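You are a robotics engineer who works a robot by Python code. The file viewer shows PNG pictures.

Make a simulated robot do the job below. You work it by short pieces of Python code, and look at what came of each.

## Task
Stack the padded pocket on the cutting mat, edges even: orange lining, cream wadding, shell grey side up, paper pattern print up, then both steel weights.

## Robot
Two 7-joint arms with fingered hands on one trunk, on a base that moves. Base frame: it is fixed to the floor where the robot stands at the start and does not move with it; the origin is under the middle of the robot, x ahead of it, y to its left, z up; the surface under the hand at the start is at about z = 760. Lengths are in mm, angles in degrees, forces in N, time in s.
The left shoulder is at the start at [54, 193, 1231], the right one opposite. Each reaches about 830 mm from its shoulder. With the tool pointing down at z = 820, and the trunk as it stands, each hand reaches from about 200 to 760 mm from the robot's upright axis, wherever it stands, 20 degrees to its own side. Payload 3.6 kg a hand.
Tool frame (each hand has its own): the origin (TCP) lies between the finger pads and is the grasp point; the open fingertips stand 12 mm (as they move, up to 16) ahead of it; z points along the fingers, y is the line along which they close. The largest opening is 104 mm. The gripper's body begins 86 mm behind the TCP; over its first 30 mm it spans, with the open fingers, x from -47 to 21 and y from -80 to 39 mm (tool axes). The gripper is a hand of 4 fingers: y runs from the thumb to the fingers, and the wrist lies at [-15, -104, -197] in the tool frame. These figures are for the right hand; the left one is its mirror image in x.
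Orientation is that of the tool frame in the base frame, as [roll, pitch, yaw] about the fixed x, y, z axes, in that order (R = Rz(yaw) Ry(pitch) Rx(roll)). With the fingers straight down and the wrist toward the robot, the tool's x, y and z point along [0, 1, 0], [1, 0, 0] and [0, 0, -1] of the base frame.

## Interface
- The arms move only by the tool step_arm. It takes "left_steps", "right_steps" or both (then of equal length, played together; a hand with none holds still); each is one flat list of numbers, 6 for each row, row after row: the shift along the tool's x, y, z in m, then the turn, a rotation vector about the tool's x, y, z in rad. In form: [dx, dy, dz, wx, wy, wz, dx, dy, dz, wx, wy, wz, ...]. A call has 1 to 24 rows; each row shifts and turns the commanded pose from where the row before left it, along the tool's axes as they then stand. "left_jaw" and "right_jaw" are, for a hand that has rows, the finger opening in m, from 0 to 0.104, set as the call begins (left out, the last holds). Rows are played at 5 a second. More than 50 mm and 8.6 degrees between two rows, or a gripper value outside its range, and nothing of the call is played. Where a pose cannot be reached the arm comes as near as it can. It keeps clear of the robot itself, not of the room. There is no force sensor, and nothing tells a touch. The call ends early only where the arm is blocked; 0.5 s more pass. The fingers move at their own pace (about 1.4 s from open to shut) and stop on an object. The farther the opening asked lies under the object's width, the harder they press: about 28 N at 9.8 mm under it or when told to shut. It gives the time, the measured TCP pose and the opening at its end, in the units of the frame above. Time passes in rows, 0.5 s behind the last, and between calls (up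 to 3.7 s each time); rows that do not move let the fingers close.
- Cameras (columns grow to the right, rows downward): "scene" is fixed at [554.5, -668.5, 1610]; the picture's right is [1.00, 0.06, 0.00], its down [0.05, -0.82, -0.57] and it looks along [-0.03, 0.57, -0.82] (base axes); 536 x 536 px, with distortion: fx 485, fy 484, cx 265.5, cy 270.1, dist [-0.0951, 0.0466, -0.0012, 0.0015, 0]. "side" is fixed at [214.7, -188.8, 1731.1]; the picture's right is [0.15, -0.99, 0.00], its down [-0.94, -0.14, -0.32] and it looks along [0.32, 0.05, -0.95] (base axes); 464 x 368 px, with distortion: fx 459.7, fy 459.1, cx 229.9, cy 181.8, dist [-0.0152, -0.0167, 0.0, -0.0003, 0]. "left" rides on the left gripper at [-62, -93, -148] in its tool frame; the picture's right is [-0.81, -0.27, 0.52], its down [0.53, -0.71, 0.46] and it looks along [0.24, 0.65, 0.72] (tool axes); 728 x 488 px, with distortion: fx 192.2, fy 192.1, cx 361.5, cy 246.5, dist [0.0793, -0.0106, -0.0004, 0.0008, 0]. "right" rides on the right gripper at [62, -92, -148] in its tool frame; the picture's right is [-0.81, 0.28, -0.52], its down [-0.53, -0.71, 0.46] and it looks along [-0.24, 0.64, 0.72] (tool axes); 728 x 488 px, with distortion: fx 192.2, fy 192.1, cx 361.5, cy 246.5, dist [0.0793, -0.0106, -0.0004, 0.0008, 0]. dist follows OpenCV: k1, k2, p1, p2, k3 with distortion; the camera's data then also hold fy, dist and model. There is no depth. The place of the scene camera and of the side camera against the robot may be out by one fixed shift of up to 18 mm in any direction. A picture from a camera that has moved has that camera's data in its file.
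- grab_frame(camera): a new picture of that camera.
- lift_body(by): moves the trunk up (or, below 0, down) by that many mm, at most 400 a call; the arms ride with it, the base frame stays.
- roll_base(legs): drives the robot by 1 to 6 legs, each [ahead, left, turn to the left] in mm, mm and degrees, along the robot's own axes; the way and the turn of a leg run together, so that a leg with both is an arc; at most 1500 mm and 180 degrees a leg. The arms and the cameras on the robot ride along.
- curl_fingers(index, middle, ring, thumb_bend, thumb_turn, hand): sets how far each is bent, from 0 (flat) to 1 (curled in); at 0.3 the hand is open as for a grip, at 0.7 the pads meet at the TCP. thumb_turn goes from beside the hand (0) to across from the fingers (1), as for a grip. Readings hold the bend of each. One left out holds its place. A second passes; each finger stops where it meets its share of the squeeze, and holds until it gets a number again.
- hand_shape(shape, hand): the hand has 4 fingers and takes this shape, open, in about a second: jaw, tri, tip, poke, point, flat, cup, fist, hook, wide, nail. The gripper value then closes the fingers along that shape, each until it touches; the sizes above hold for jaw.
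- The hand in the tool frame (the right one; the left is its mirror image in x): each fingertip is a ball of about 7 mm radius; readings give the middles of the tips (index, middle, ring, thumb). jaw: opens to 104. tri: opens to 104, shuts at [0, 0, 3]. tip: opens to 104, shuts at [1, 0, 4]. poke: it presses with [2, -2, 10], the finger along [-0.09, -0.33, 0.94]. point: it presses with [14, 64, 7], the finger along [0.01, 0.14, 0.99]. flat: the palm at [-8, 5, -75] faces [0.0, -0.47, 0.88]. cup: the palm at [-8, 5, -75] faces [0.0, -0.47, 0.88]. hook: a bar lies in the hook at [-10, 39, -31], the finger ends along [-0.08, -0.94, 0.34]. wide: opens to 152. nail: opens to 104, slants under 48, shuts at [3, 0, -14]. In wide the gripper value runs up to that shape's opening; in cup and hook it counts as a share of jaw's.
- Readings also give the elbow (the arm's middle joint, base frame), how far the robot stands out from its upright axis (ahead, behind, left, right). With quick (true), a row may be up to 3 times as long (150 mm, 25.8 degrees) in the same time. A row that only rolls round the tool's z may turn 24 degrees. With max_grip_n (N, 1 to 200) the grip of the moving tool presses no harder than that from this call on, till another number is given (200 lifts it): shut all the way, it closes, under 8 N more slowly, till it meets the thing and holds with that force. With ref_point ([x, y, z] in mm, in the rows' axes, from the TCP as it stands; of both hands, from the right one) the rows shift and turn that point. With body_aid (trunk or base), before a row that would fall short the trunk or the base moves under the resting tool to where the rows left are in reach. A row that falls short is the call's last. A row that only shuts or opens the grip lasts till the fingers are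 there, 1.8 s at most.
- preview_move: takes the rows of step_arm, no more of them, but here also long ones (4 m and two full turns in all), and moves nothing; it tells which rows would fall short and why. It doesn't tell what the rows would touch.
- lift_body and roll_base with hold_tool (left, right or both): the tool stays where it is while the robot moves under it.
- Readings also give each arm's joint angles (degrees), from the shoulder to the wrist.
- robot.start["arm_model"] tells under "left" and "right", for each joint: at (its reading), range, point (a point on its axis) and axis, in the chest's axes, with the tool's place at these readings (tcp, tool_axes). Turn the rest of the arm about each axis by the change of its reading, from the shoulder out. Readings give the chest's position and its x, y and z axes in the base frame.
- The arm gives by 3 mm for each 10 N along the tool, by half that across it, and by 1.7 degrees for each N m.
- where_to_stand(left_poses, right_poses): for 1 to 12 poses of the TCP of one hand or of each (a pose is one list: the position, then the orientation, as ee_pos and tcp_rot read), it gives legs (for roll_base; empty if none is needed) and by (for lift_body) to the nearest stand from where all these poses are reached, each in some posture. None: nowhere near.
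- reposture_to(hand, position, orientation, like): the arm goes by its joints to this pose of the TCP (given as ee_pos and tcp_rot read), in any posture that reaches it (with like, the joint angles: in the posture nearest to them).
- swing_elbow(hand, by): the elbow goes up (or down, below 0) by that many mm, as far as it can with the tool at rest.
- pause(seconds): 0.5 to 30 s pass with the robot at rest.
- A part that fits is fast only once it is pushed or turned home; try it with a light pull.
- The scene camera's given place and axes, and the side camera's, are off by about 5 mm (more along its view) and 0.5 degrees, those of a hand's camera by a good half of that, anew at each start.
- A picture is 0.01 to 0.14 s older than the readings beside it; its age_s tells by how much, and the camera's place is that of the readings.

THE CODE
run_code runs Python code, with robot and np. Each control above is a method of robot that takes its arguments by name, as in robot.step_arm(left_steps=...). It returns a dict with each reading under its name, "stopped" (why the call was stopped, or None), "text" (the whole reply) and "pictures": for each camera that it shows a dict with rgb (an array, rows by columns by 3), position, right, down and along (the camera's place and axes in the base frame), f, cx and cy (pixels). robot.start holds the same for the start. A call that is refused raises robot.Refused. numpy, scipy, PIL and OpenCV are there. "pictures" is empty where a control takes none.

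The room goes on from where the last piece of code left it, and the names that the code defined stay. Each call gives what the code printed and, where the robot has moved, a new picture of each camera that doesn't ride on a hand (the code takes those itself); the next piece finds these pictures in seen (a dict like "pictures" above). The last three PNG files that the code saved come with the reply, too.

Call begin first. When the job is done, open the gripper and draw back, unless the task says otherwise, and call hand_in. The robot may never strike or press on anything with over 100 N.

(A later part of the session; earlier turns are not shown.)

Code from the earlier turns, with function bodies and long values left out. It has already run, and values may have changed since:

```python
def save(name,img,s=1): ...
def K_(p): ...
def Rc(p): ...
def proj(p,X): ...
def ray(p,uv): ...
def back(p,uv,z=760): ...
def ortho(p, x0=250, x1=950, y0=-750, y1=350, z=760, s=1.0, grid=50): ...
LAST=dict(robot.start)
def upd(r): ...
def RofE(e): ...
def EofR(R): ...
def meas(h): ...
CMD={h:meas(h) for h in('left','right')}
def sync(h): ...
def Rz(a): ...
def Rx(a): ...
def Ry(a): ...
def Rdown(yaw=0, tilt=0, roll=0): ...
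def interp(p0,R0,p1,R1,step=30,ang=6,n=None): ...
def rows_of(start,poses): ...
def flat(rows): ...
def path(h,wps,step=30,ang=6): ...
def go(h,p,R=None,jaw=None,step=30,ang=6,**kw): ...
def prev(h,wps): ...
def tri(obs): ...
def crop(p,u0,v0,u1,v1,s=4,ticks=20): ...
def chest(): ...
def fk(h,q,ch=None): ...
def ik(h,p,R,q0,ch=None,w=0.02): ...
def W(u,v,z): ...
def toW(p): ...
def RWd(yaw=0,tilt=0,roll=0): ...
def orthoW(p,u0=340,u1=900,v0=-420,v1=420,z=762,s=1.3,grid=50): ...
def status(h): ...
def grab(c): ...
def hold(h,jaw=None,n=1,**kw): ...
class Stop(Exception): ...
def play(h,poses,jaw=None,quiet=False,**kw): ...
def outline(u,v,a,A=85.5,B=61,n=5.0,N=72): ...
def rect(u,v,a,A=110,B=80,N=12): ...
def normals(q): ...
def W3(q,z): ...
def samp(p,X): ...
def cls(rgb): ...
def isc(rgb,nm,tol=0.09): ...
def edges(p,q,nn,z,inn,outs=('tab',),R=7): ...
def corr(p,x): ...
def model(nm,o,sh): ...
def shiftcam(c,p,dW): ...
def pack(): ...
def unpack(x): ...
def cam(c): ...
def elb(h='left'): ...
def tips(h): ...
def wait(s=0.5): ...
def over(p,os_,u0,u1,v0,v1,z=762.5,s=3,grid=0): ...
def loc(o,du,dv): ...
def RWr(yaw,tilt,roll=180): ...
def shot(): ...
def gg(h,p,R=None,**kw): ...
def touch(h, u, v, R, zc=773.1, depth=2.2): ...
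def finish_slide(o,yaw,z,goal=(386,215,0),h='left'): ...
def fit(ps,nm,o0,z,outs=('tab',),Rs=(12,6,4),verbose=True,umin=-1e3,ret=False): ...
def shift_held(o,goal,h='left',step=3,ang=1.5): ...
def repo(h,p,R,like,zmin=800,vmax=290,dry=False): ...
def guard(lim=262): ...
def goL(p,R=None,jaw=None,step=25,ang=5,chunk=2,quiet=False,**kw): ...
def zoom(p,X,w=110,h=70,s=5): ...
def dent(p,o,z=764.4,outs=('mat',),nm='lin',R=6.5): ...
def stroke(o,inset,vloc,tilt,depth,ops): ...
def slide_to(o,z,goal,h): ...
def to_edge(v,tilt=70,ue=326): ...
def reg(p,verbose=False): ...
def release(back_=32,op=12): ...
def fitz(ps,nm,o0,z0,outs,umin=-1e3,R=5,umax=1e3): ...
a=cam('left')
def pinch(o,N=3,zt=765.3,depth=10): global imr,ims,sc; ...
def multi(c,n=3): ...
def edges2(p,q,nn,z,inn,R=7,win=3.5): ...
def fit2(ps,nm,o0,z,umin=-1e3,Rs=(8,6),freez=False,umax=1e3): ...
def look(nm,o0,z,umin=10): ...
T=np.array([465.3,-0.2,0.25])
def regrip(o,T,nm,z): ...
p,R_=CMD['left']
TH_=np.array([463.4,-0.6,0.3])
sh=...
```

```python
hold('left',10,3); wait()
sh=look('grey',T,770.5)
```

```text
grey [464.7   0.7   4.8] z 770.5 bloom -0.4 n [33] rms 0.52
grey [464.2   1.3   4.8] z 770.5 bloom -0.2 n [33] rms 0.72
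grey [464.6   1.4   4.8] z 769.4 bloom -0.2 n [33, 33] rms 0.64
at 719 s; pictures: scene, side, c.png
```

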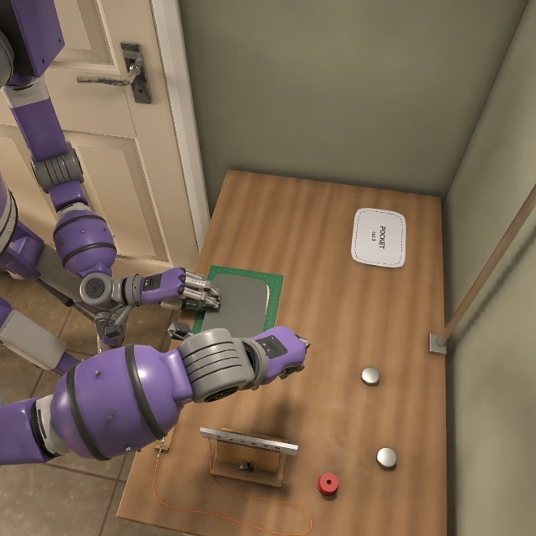

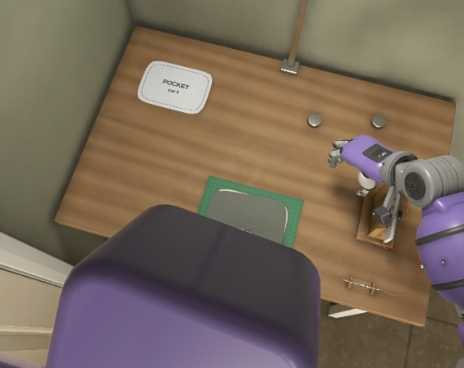

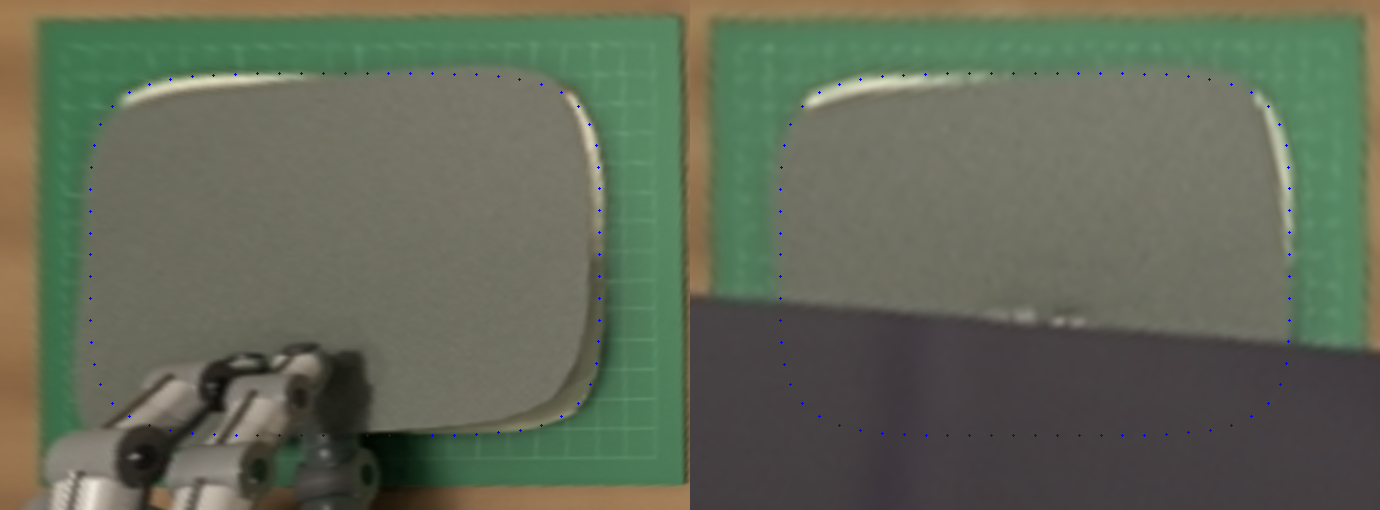

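```python
hold('left',1.0,3); wait(0.5); print(LAST['left_opening'],LAST['left_fingertips'])
sh=look('grey',sh,770.5)
shift_held(sh,T,step=1.2,ang=0.6)
sh=look('grey',T,770.5)
```

```text
0.0 [[-10.3, 1.9, 4.1], [8.1, 3.4, 4.8], [24.9, -6.1, -60.2], [0.7, -7.6, 3.4]]
grey [462.4   2.1  -1.2] z 770.5 bloom 1.5 n [33] rms 0.8
grey [463.1   0.3  -1.8] z 770.5 bloom 0.3 n [33] rms 0.58
grey [462.6   0.1  -1.6] z 773.2 bloom 0.3 n [33, 33] rms 0.82
left W [422.1  -7.4 794.5] err [ 0.5 -1.3  3.5] aerr [-0.2 -0.5  0.3] open 0.0 elbowW [ 43. 180. 918.] q [ 17.   2. -53.  78.  74.  68. -69.] t 722.0
grey [464.5   0.5  -0.3] z 770.5 bloom 2.3 n [33] rms 0.7
grey [467.1  -2.4  -1. ] z 770.5 bloom -0.5 n [32] rms 0.46
grey [465.7  -2.5  -0.8] z 774.3 bloom -0.0 n [33, 33] rms 0.93
at 723 s; pictures: scene, side, c.png
```

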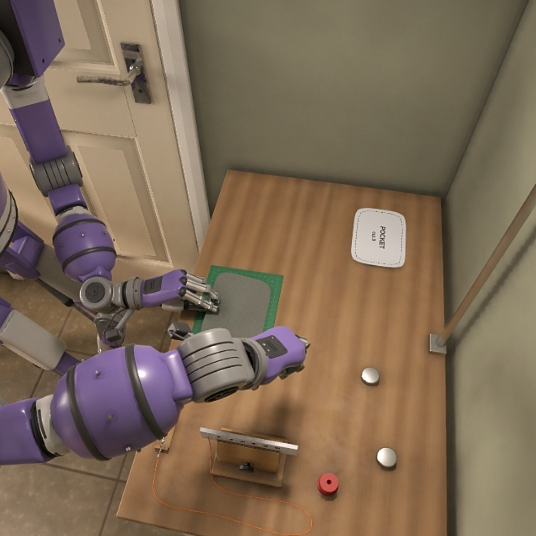

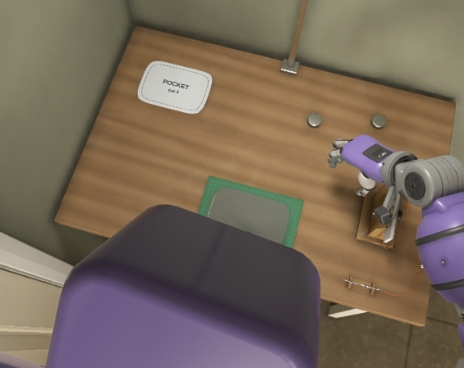

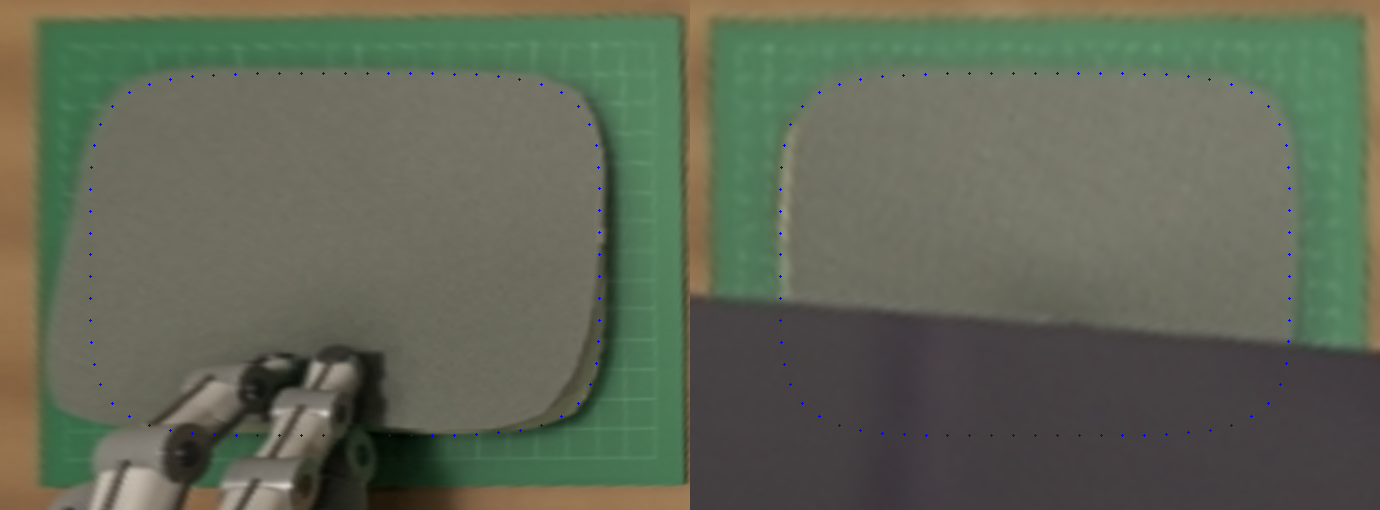

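```python
hold('left',3.5,3); wait(0.5); print(LAST['left_opening'],LAST['left_fingertips'])
sh=look('grey',sh+[1,1,3],770.5)
sh=look('grey',sh,770.5)
s0=sh.copy()
shift_held(sh,T,step=1.0,ang=0.5)
sh=look('grey',(T+s0)/2,770.5)
```

```text
3.7 [[-8.2, 9.2, 4.2], [8.3, 9.2, 4.0], [25.2, -6.4, -55.7], [0.1, -8.8, 3.3]]
grey [469.4   0.2   3.6] z 770.5 bloom -0.1 n [33] rms 0.63
grey [469.3   0.3   3.1] z 770.5 bloom -0.4 n [32] rms 0.35
grey [469.5   0.3   3.3] z 770.3 bloom -0.3 n [33, 32] rms 0.54
grey [469.3  -0.    3.5] z 770.5 bloom 0.0 n [33] rms 0.64
grey [469.4   0.3   3. ] z 770.5 bloom -0.4 n [33] rms 0.31
grey [469.5   0.3   3.3] z 770.2 bloom -0.3 n [33, 32] rms 0.54
left W [418.2  -2.6 793. ] err [1.1 1.4 2. ] aerr [-0.2 -0.4  0. ] open 3.7 elbowW [ 39. 195. 919.] q [ 16.   5. -54.  81.  74.  65. -69.] t 726.3
grey [468.8   1.4   2. ] z 770.5 bloom -0.1 n [33] rms 0.51
grey [468.5   1.8   1.9] z 770.5 bloom -0.3 n [33] rms 0.4
grey [468.8   1.8   2. ] z 769.7 bloom -0.2 n [33, 33] rms 0.5
at 727 s; pictures: scene, side, c.png
```

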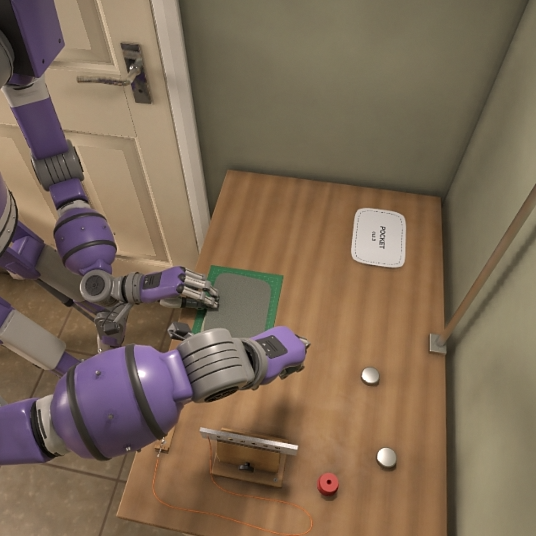

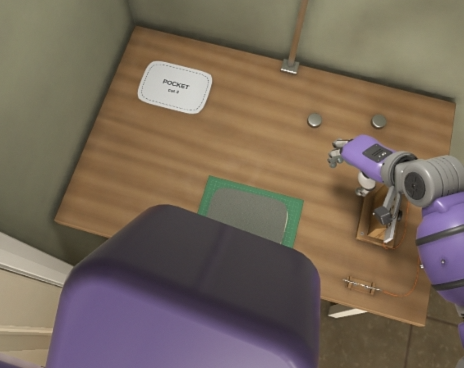

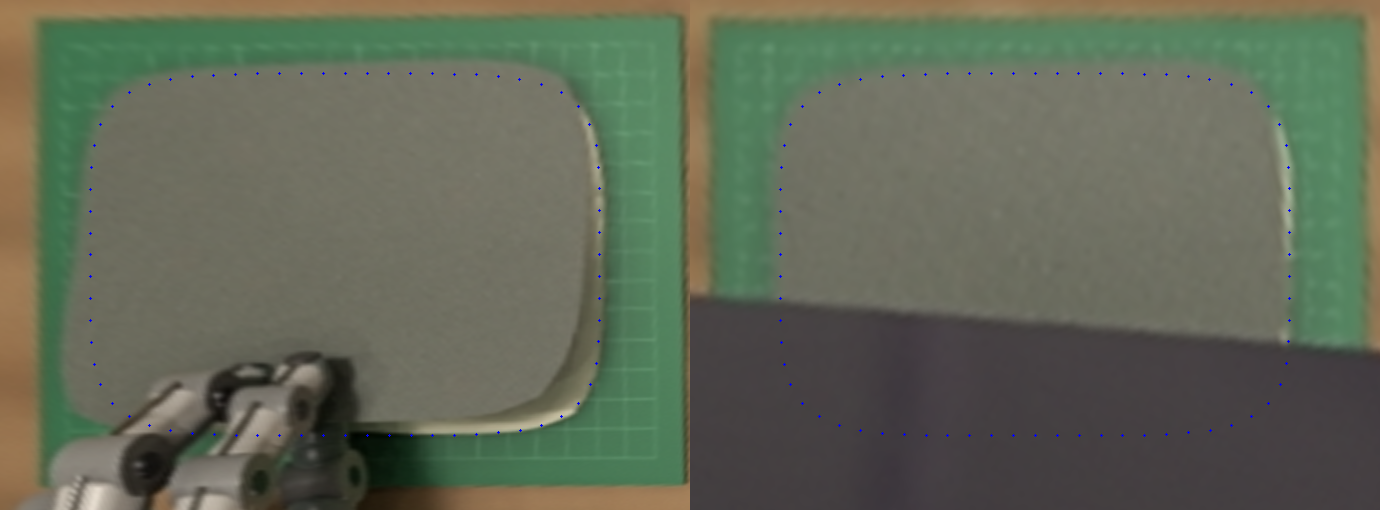

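```python
hold('left',7,3,max_grip_n=1)
p=toW(CMD['left'][0]); go('left',W(p[0]+4,p[1],p[2]-1),quiet=True); wait()
s0=look('grey',sh,770.5)
hold('left',2,3,max_grip_n=1); wait(1); print(LAST['left_opening'],LAST['left_fingertips'])
sh=look('grey',s0+[-1,-1,-2],770.5)
s1=look('grey',sh,770.5)
```

```text
grey [471.7   1.1   2.1] z 770.5 bloom -0.5 n [33] rms 0.44
grey [471.2   1.8   2.2] z 770.5 bloom -0.3 n [33] rms 0.4
grey [471.7   1.9   2.1] z 769.4 bloom -0.3 n [33, 33] rms 0.43
0.0 [[-8.5, 1.7, 3.8], [9.3, 4.0, 5.5], [25.3, -7.6, -56.8], [1.6, -7.2, 4.8]]
grey [469.    5.4   0.5] z 770.5 bloom 2.3 n [33] rms 0.74
grey [470.9   3.7   0.2] z 770.5 bloom 0.0 n [33] rms 0.49
grey [470.1   3.4   0.3] z 773.1 bloom 0.3 n [33, 33] rms 0.89
grey [468.9   5.4   0.5] z 770.5 bloom 2.5 n [33] rms 0.77
grey [470.9   3.8   0.1] z 770.5 bloom -0.0 n [33] rms 0.52
grey [470.1   3.4   0.2] z 773.1 bloom 0.3 n [33, 33] rms 0.91
at 731 s; pictures: scene, side, c.png
```

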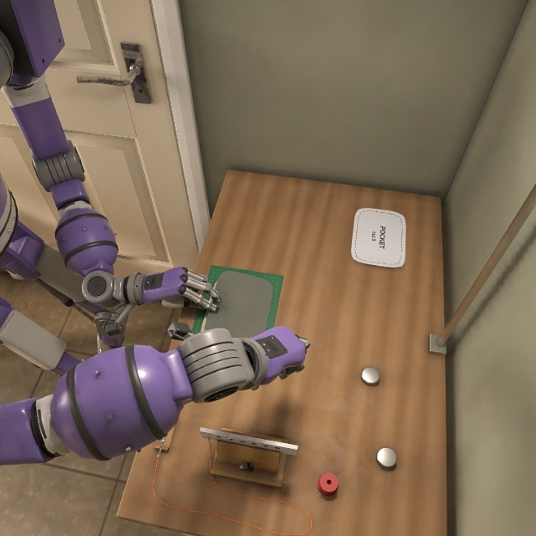

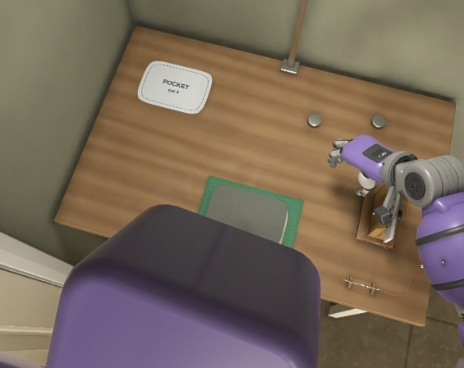

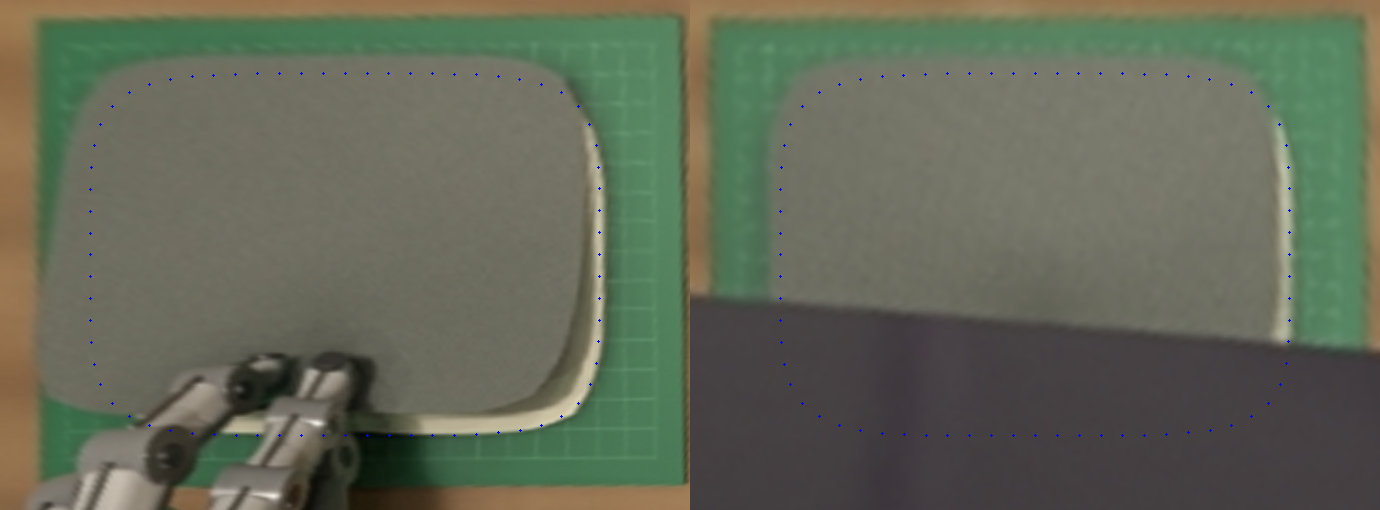

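```python
TH_=np.array([463.3,-0.6,-1.9]); sh=s1
for it in range(3):
    shift_held(sh,sh+(TH_-sh)*0.95,step=1.5,ang=0.6)
    sh=look('grey',TH_,771.5)
    if np.hypot(*(sh-TH_)[:2])<1.0 and abs(sh[2]-TH_[2])<0.6: break
s1=sh.copy()
hold('left',6,3); wait()
sh=look('grey',T,770.5); print('release shift',sh-s1)
```

```text
left W [413.6  -4.9 792. ] err [-0.9  1.2  2. ] aerr [-0.1 -0.2  0.4] open 0.0 elbowW [ 37. 206. 921.] q [ 16.   6. -54.  82.  74.  64. -68.] t 732.2
grey [462.9   1.4  -0.9] z 771.5 bloom 1.0 n [33] rms 0.74
grey [463.4   0.1  -1.4] z 771.5 bloom -0.1 n [32] rms 0.5
grey [463.   -0.1  -1.1] z 773.6 bloom -0.0 n [33, 32] rms 0.73
left W [415.   -6.6 792.3] err [ 0.4 -0.5  2.3] aerr [-0.2 -0.3  0.2] open 0.0 elbowW [ 40. 207. 917.] q [ 16.   7. -54.  82.  74.  63. -68.] t 733.3
grey [463.7   0.6  -1.7] z 771.5 bloom 1.1 n [33] rms 0.76
grey [463.6   0.3  -2.2] z 771.5 bloom 0.5 n [32] rms 0.46
grey [463.7   0.3  -2. ] z 771.9 bloom 0.7 n [33, 32] rms 0.7
grey [467.3  -3.2  -0.3] z 770.5 bloom -1.3 n [33] rms 0.53
grey [466.6  -2.7  -0.5] z 770.5 bloom -1.0 n [33] rms 0.41
grey [467.2  -2.6  -0.4] z 769.5 bloom -1.1 n [33, 33] rms 0.49
release shift [ 3.5  -2.86  1.52]
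at 736 s; pictures: scene, side, c.png
```

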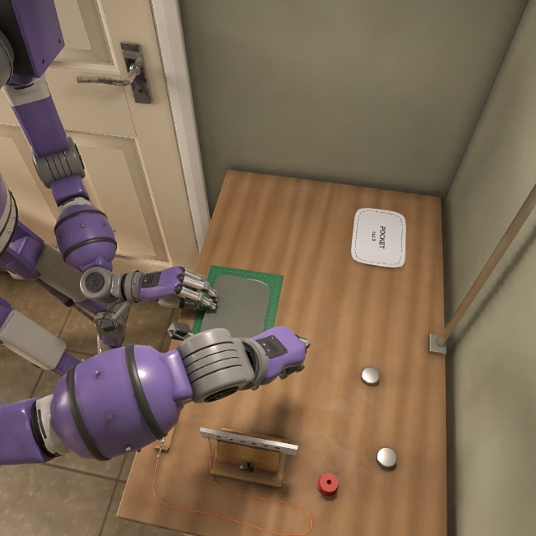

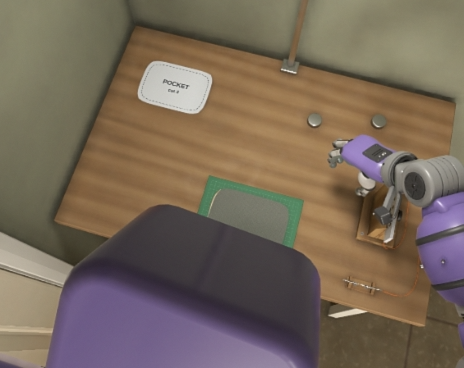

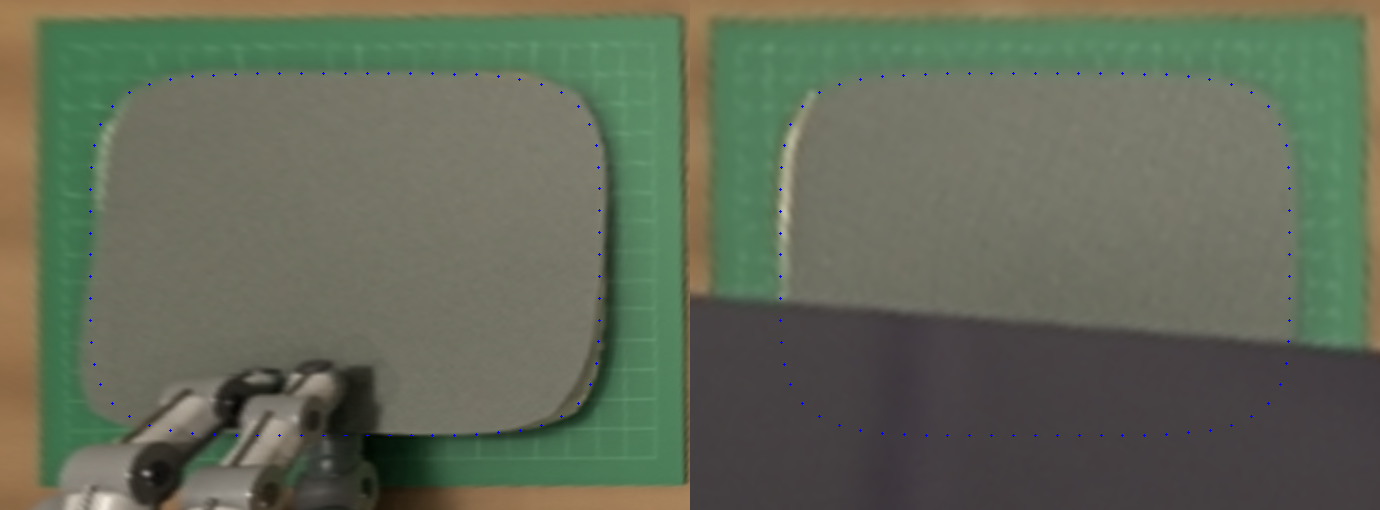

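```python
s0=sh.copy()
hold('left',2,3,max_grip_n=1); wait(1); print(LAST['left_opening'],LAST['left_fingertips'])
sh=look('grey',s0+[-2,2,-2],771.5); sh=look('grey',sh,771.5); dcl=sh-s0; print('closing shift',dcl)
TH_=T-(np.array([3.3,-2.9,1.5])*0.6+(-dcl+[1.9,-1.4,-0.4])*0.4); print('aim',TH_)
for it in range(3):
    shift_held(sh,sh+(TH_-sh)*0.95,step=1.5,ang=0.6)
    sh=look('grey',TH_,771.5)
    if np.hypot(*(sh-TH_)[:2])<0.9 and abs(sh[2]-TH_[2])<0.5: break
s1=sh.copy()
hold('left',6,3); wait()
sh=look('grey',T,770.5); print('release shift',sh-s1)
```

```text
0.2 [[-8.9, 2.9, 3.5], [8.1, 3.2, 5.1], [25.1, -7.0, -56.9], [1.5, -6.7, 4.2]]
grey [465.1  -1.2  -2.4] z 771.5 bloom 0.2 n [33] rms 0.85
grey [465.5  -2.1  -2.7] z 771.5 bloom -0.5 n [33] rms 0.78
grey [465.2  -2.1  -2.5] z 772.6 bloom -0.4 n [33, 33] rms 0.82
grey [465.1  -1.2  -2.4] z 771.5 bloom 0.2 n [33] rms 0.82
grey [465.5  -2.1  -2.7] z 771.5 bloom -0.5 n [33] rms 0.78
grey [465.2  -2.1  -2.6] z 772.6 bloom -0.4 n [33, 33] rms 0.79
closing shift [-1.94  0.52 -2.14]
aim [461.79   2.31  -1.35]
left W [412.   -1.4 791.7] err [0.6 1.5 1.7] aerr [-0.2 -0.2  0.2] open 0.2 elbowW [ 32. 203. 918.] q [ 15.   6. -54.  82.  74.  64. -68.] t 738.9
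grey [459.9   1.6  -2. ] z 771.5 bloom 2.1 n [32] rms 0.68
grey [461.8   1.8  -2.4] z 771.5 bloom -0.2 n [32] rms 0.57
grey [461.4   1.6  -2.1] z 772.6 bloom 0.1 n [33, 32] rms 0.92
left W [412.   -1.4 791.5] err [0.2 1.5 1.5] aerr [-0.2 -0.2  0.1] open 0.2 elbowW [ 33. 202. 920.] q [ 15.   6. -54.  82.  74.  65. -68.] t 739.9
grey [460.8   2.8  -1.5] z 771.5 bloom 1.1 n [32] rms 0.68
grey [461.7   2.2  -1.9] z 771.5 bloom -0.3 n [33] rms 0.59
grey [461.4   2.1  -1.7] z 772.4 bloom 0.1 n [32, 33] rms 0.81
grey [462.9   0.9  -0.4] z 770.5 bloom -0.6 n [33] rms 0.57
grey [462.3   1.3  -0.4] z 770.5 bloom -0.5 n [33] rms 0.52
grey [462.8   1.4  -0.4] z 769.6 bloom -0.5 n [33, 33] rms 0.56
release shift [ 1.42 -0.69  1.33]
at 742 s; pictures: scene, side, c.png
```

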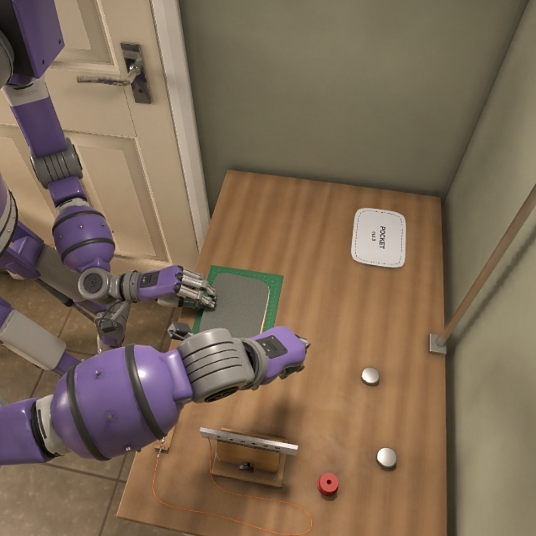

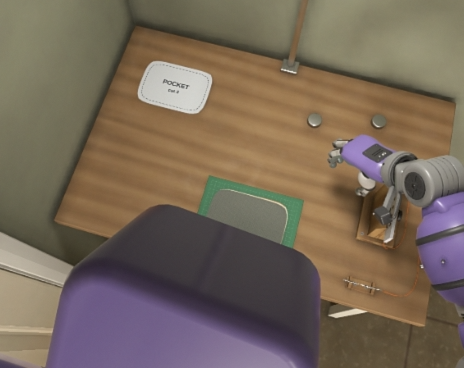

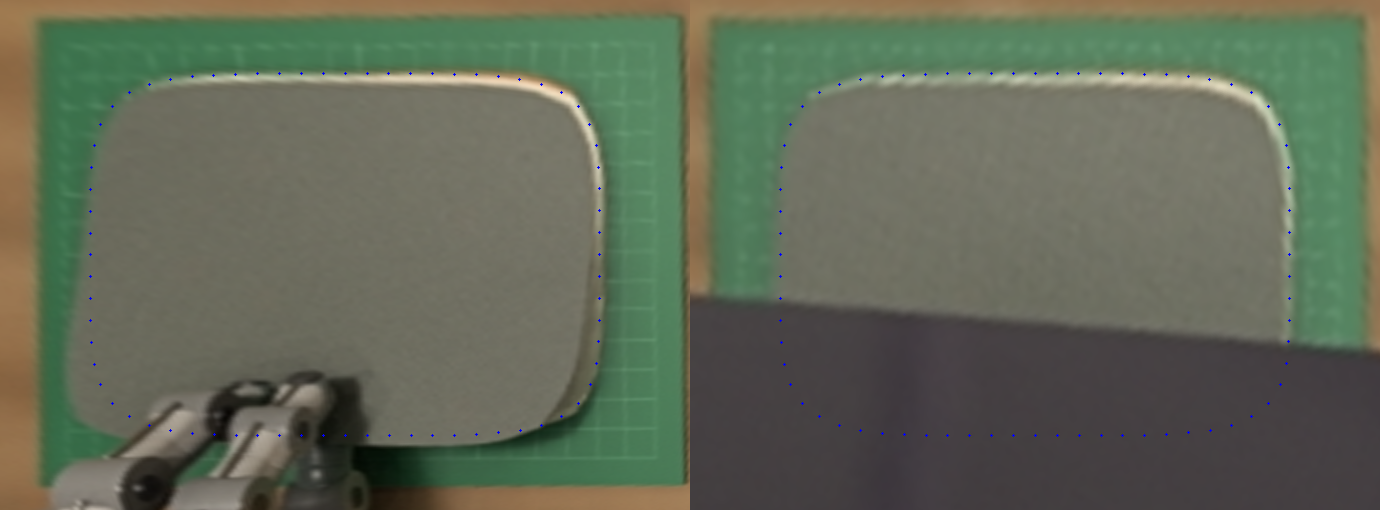

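```python
for it in range(3):
    d=T-sh
    if abs(d[0])<0.6 and abs(d[1])<0.9: break
    p=toW(CMD['left'][0]); dv=np.clip(d[1]*0.8-d[2]*0.4,-1.8,1.8)
    go('left',W(p[0]+np.clip(d[0]+0.4,0,2.5),p[1]+dv,p[2]),step=1.0); wait()
    sh=look('grey',sh+d*0.6,770.5)
```

```text
left W [414.   -3.7 792.1] err [-0.3  0.8  2.1] aerr [-0.2 -0.2  0.1] open 5.0 elbowW [ 35. 202. 920.] q [ 16.   6. -54.  81.  74.  64. -68.] t 743.0
grey [464.    0.5  -0.3] z 770.5 bloom -0.6 n [33] rms 0.65
grey [463.6   1.3  -0.9] z 770.5 bloom -0.6 n [30] rms 0.71
grey [463.9   1.3  -0.6] z 769.3 bloom -0.4 n [33, 31] rms 0.79
left W [417.   -6.6 793.8] err [ 0.9 -0.7  3.8] aerr [-0.2 -0.3  0.2] open 5.0 elbowW [ 41. 201. 920.] q [ 16.   6. -54.  81.  75.  65. -68.] t 744.4
grey [466.7  -0.8   1.1] z 770.5 bloom -0.4 n [33] rms 0.53
grey [466.3  -0.3   0.9] z 770.5 bloom -0.3 n [33] rms 0.35
grey [466.6  -0.3   1. ] z 769.7 bloom -0.2 n [33, 33] rms 0.48
left W [417.5  -7.3 792.4] err [ 1.3 -1.7  2.4] aerr [-0.2 -0.2  0.1] open 5.0 elbowW [ 41. 201. 920.] q [ 16.   6. -54.  81.  75.  65. -68.] t 745.4
grey [467.   -0.8   1.6] z 770.5 bloom -0.5 n [33] rms 0.53
grey [466.6  -0.5   1.3] z 770.5 bloom -0.4 n [33] rms 0.33
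grey [467.   -0.5   1.5] z 769.9 bloom -0.4 n [33, 33] rms 0.46
at 746 s; pictures: scene, side, c.png
```

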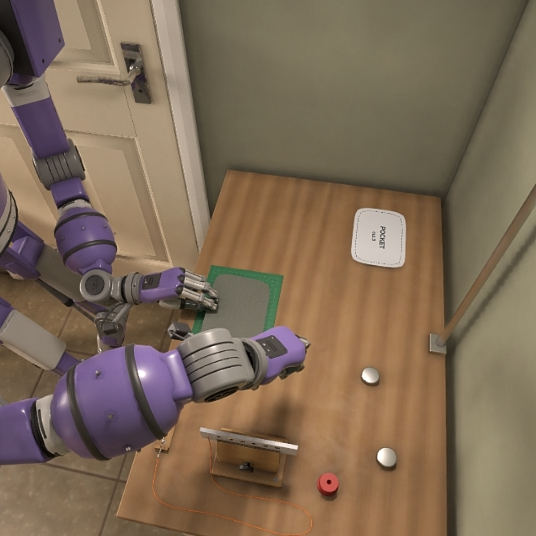

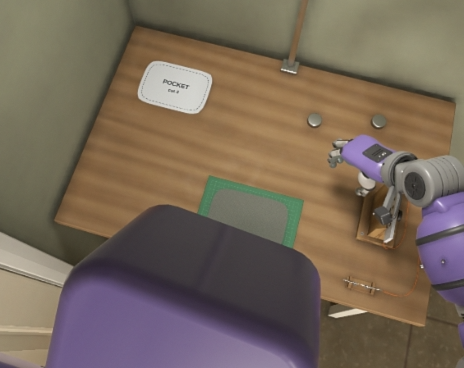

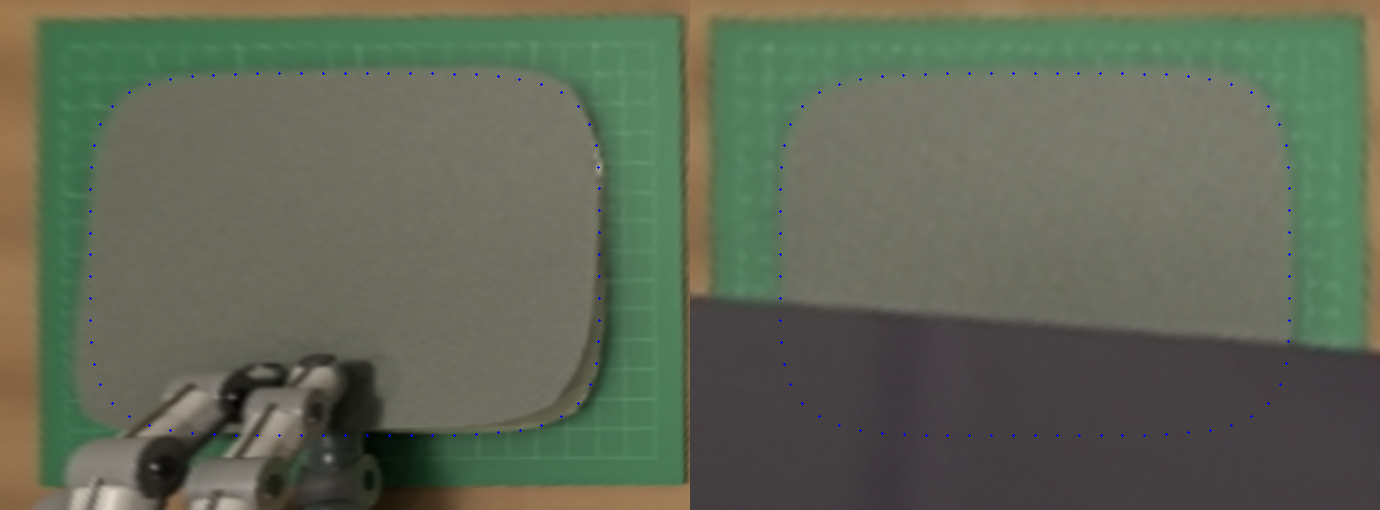

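```python
p=toW(CMD['left'][0]); go('left',W(p[0]-3,p[1]+2.2,p[2]),step=1.0); wait()
sh=look('grey',sh,770.5)
p=toW(CMD['left'][0])
dv=1.5 if sh[2]>0.7 else 0
go('left',W(p[0]-5,p[1]+dv,p[2]),step=1.5); wait()
sh=look('grey',sh,770.5)
go('left',W(p[0]-32,p[1]+dv,p[2]+1),step=3); wait()
sh=look('grey',sh,770.5,umin=-1e3)
```

```text
left W [412.2  -3.1 792.3] err [-0.9  0.3  2.3] aerr [-0.2 -0.2  0.1] open 5.0 elbowW [ 37. 202. 920.] q [ 16.   6. -54.  81.  74.  65. -68.] t 747.0
grey [466.7   0.3   0.4] z 770.5 bloom -0.9 n [33] rms 0.57
grey [466.3   0.8   0.2] z 770.5 bloom -0.8 n [33] rms 0.43
grey [466.7   0.8   0.3] z 769.7 bloom -0.8 n [33, 33] rms 0.51
left W [408.9  -3.9 793.2] err [ 0.8 -0.6  3.2] aerr [-0.2 -0.2 -0. ] open 5.0 elbowW [ 36. 201. 920.] q [ 15.   6. -55.  82.  74.  66. -68.] t 748.5
grey [466.7   0.3   0.3] z 770.5 bloom -0.9 n [33] rms 0.57
grey [466.4   1.1   0.1] z 770.5 bloom -0.9 n [33] rms 0.39
grey [466.8   1.1   0.2] z 769.3 bloom -0.8 n [33, 33] rms 0.51
left W [381.6  -2.5 793.8] err [0.4 0.8 2.8] aerr [-0.2 -0.3  0.1] open 5.0 elbowW [ 15. 208. 922.] q [ 12.   7. -56.  84.  72.  67. -69.] t 751.3
grey [466.3  -0.1   0.2] z 770.5 bloom -0.6 n [72] rms 0.51
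grey [466.4   1.    0.3] z 770.5 bloom -0.8 n [43] rms 0.49
grey [466.3   1.    0.2] z 769.0 bloom -0.3 n [72, 43] rms 0.54
at 752 s; pictures: scene, side, c.png
```

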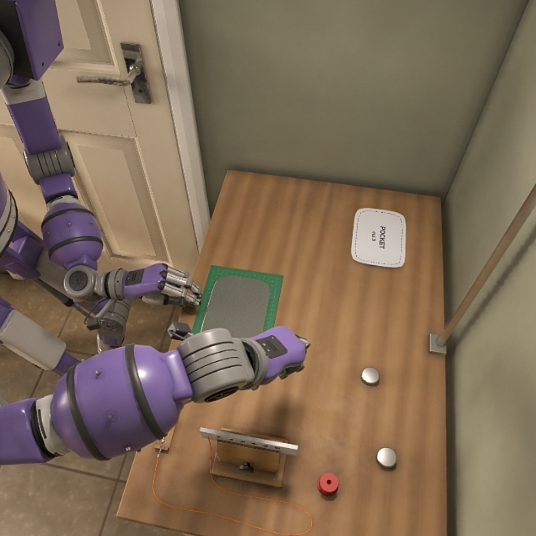

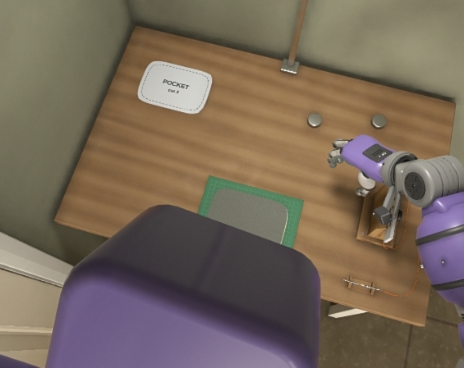

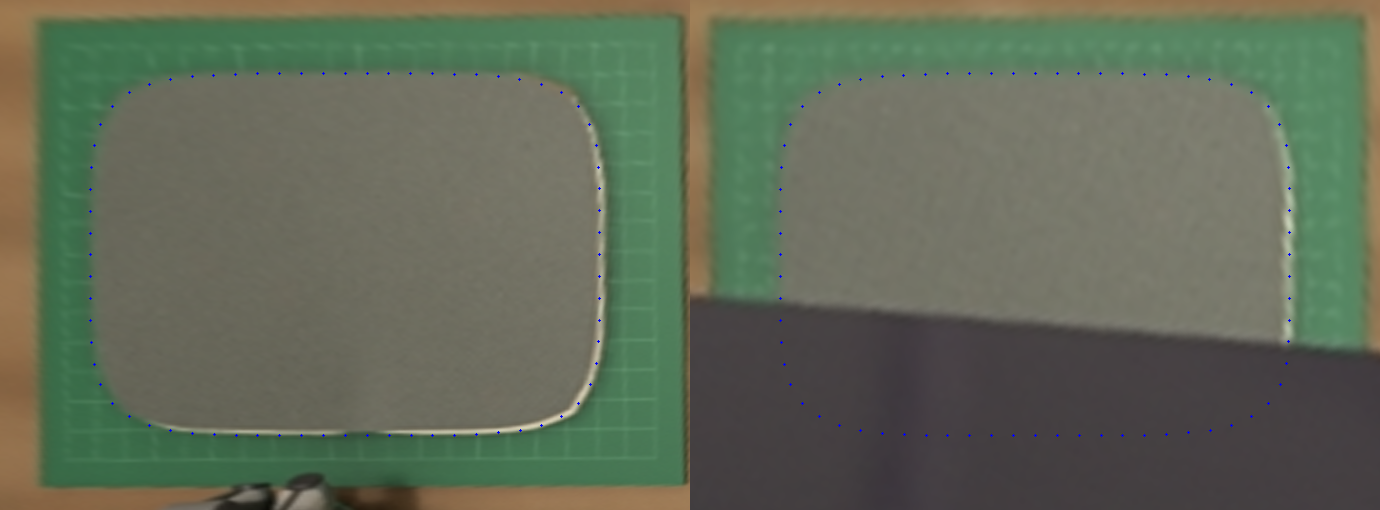

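```python
def retreat():
    p=toW(CMD['left'][0]); go('left',W(p[0],p[1]+10,p[2]+50),step=15,quiet=True)
    goL(W(410,130,870),RWd(0,56)); guard(255)
    repo('left',W(480,130,890),RWd(0,15),[25,3,-10,122,0,-70,10],vmax=299)
    goL(W(480,75,830),RWd(0,30)); wait()
retreat()
a=multi('left'); save('a.png',crop(a,370,170,728,480,3,0))
```

```text
left W [400.5  88.6 863.3] err [ 0.1 -0.3  3. ] aerr [-0.3 -0.1  0.3] open 5.0 elbowW [ -4. 312. 947.] q [  7.  26. -47. 112.  86.  55. -78.] t 755.8
Traceback (most recent call last):
  File "code94", line 7, in <module>
    retreat()
    ~~~~~~~^^
  File "code94", line 4, in retreat
    goL(W(410,130,870),RWd(0,56)); guard(255)
    ~~~^^^^^^^^^^^^^^^^^^^^^^^^^^
  File "code52", line 13, in goL
    guard(); play('left',ps[i:i+chunk],jaw,quiet=True,**kw)
    ~~~~~^^
  File "code52", line 9, in guard
    if elb()[1]>305: status('left'); raise Stop('elbow out')
                                     ^^^^^^^^^^^^^^^^^^^^^^^
Stop: elbow out
at 756 s; pictures: scene, side
```

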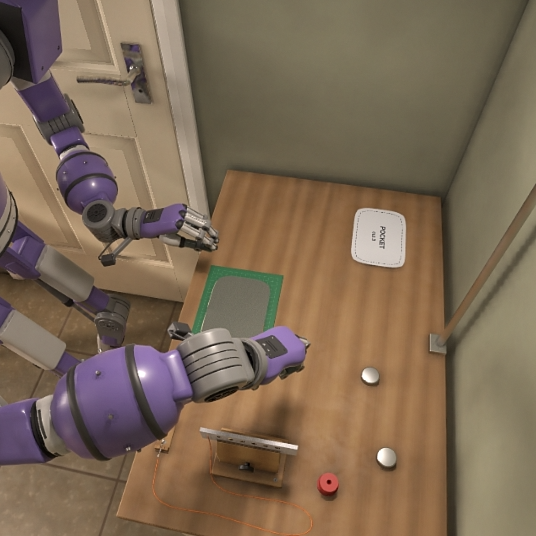

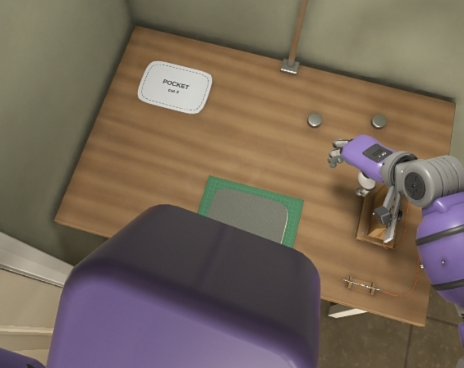

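```python
qa=np.array(LAST['left_joint angles']); qb=repo('left',W(480,130,900),RWd(0,15),[25,3,-10,122,0,-70,10],dry=True)
for s in np.linspace(0,1,9):
    p,R,pts=fk('left',qa+(qb-qa)*s); print(toW(p).round(),'elbow',toW(pts[3]).round(),'cam',toW(p+R@[-62,-93,-148]).round())
```

```text
to [ 22.1   2.3 -11.4 125.8  -7.8 -74.5  11. ] err 0.0 0.0 min z 863 elbow v 200 311 tool v -46 130
[400.  87. 863.] elbow [ -2. 311. 947.] cam [228.  18. 866.]
[423.  33. 920.] elbow [  8. 297. 940.] cam [241.   5. 899.]
[432. -10. 957.] elbow [ 18. 284. 934.] cam [250.   1. 922.]
[437. -39. 970.] elbow [ 29. 270. 929.] cam [259.   4. 939.]
[447. -46. 964.] elbow [ 39. 256. 925.] cam [271.  13. 953.]
[463. -31. 946.] elbow [ 50. 242. 922.] cam [287.  24. 968.]
[480.   8. 926.] elbow [ 61. 228. 920.] cam [306.  36. 984.]
[488.  65. 910.] elbow [ 72. 214. 920.] cam [ 328.   50. 1001.]
[480. 130. 900.] elbow [ 83. 200. 920.] cam [ 352.   68. 1019.]
at 756 s; pictures: none, as the robot has not moved
```

```python
repo('left',W(480,130,900),RWd(0,15),[25,3,-10,122,0,-70,10],vmax=313)
goL(W(480,75,830),RWd(0,30)); wait()
a=multi('left'); save('a.png',crop(a,370,170,728,480,3,0))
```

```text
to [ 22.1   2.3 -11.4 125.8  -7.8 -74.5  11. ] err 0.0 0.0 min z 863 elbow v 200 311 tool v -46 130
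left W [480.8 131.2 900.4] err [0.8 1.2 0.4] aerr [-0.  -0.1 -0.2] open 5.1 elbowW [ 98. 253. 929.] q [ 25.  13. -18. 126.  -6. -76.  23.] t 759.1
left W [480.3  73.9 829.3] err [ 0.3 -1.1 -0.7] aerr [ 0.2 -0.1  0.2] open 5.1 elbowW [ 46. 241. 924.] q [ 16.  12. -31. 112. -37. -47.  48.] t 760.7
at 761 s; pictures: scene, side, a.png
```

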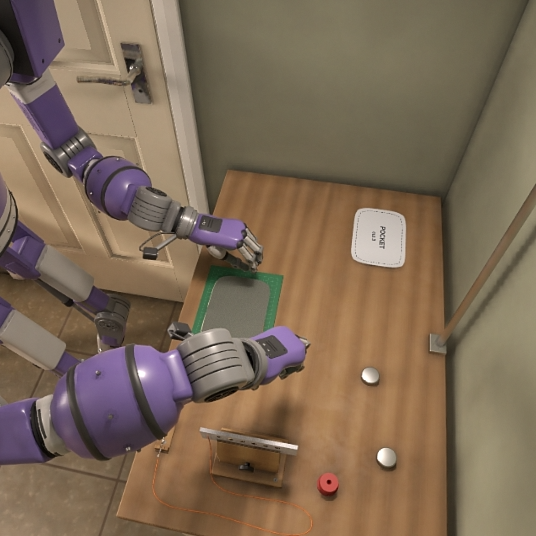

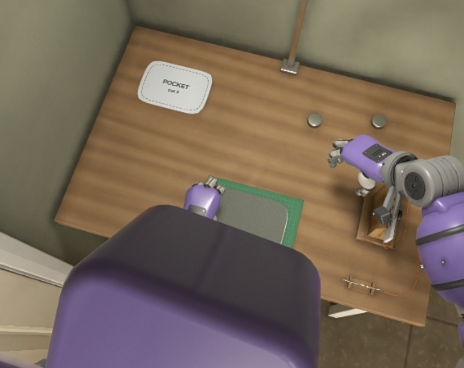

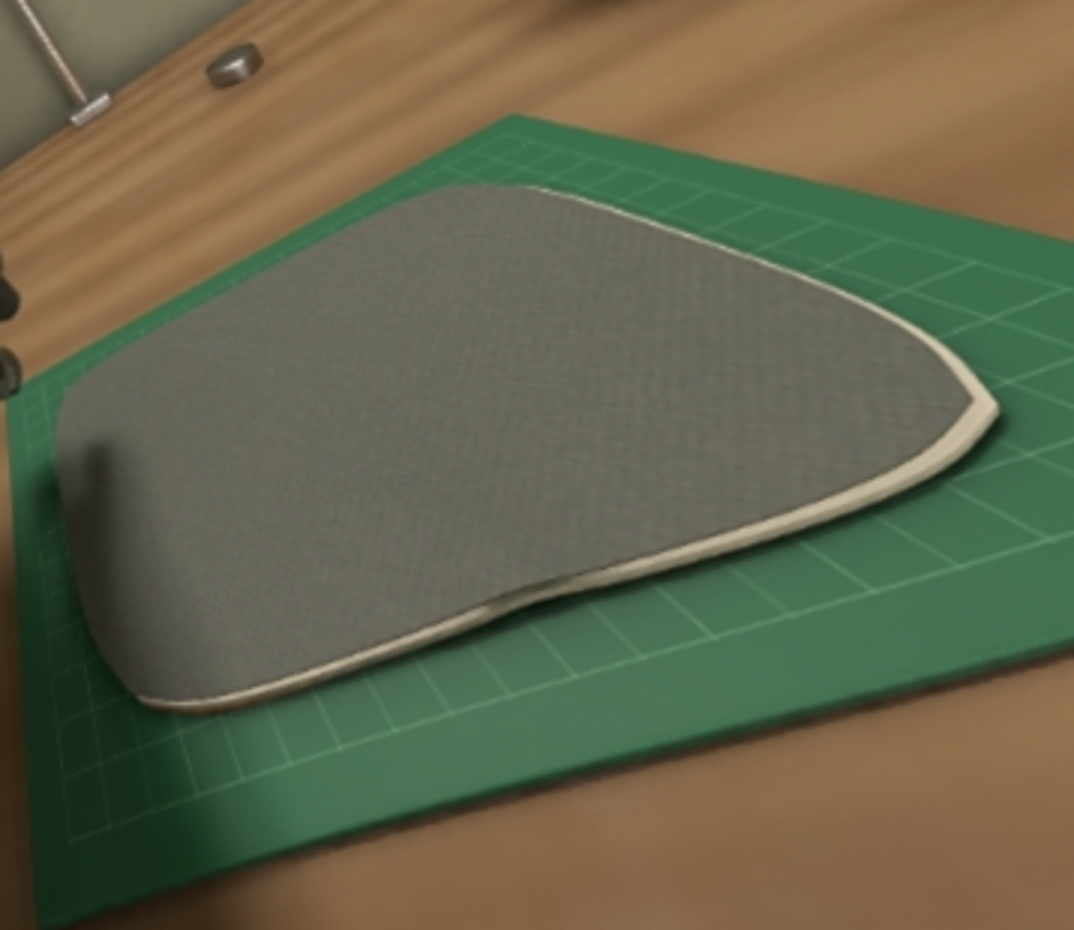

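```python
goL(W(560,160,860),RWd(0,10),jaw=44,max_grip_n=200)
goL(W(640,200,860),RWd(5,0.5))
go('right',W(600,-140,900),RWd(20),quiet=True)
r=upd(robot.lift_body(by=-150,hold_tool='both')); print(r['stopped']); sync('left'); sync('right'); status('left')
goL(W(700,300,840),RWd(15,5)); wait(); a0=multi('left')
goL(W(728,255,825),RWd(10,0.4)); wait()
a=cam('left'); b=cam('right'); s_=cam('scene')
pp=fit([a,b,s_],'pap',[742,255,0],763.5)
save('a.png',crop(a0,300,150,620,420,3,0))
save('b.png',np.hstack([over(x,[pp],660,830,150,360,z=762.3,s=2.1) for x in(a0,b,s_)]))
```

```text
left W [559.3 160.5 860.9] err [-0.7  0.5  0.9] aerr [-0.2  0.1 -0. ] open 42.2 elbowW [161. 255. 946.] q [ 37.  13. -15. 103.   3. -69.  19.] t 765.2
left W [640.5 199.7 859.7] err [ 0.5 -0.3 -0.3] aerr [-0.2  0.3 -0.1] open 42.2 elbowW [ 253.  256. 1002.] q [ 57.  12. -15.  75.   9. -71.  17.] t 766.8
None
left W [639.7 198.9 862. ] err [0. 0. 0.] aerr [0. 0. 0.] open 42.2 elbowW [314. 266. 881.] q [ 77.  14. -12.  95.  12. -98.  17.] t 771.1
left W [699.9 301.8 839.7] err [-0.1  1.8 -0.3] aerr [-0.1  0.2 -0. ] open 42.2 elbowW [321. 279. 894.] q [ 80.  16.  -4.  77.   6. -82.  13.] t 775.4
left W [727.5 256.2 824.6] err [-0.5  1.2 -0.4] aerr [0.3 0.2 0.4] open 42.2 elbowW [351. 253. 923.] q [ 88.  11.  -8.  62.   7. -79.  11.] t 777.8
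pap [742.1 257.1  -0.3] n 123 rms 1.03 max 3.1
at 778 s; pictures: scene, side, a.png, b.png
```

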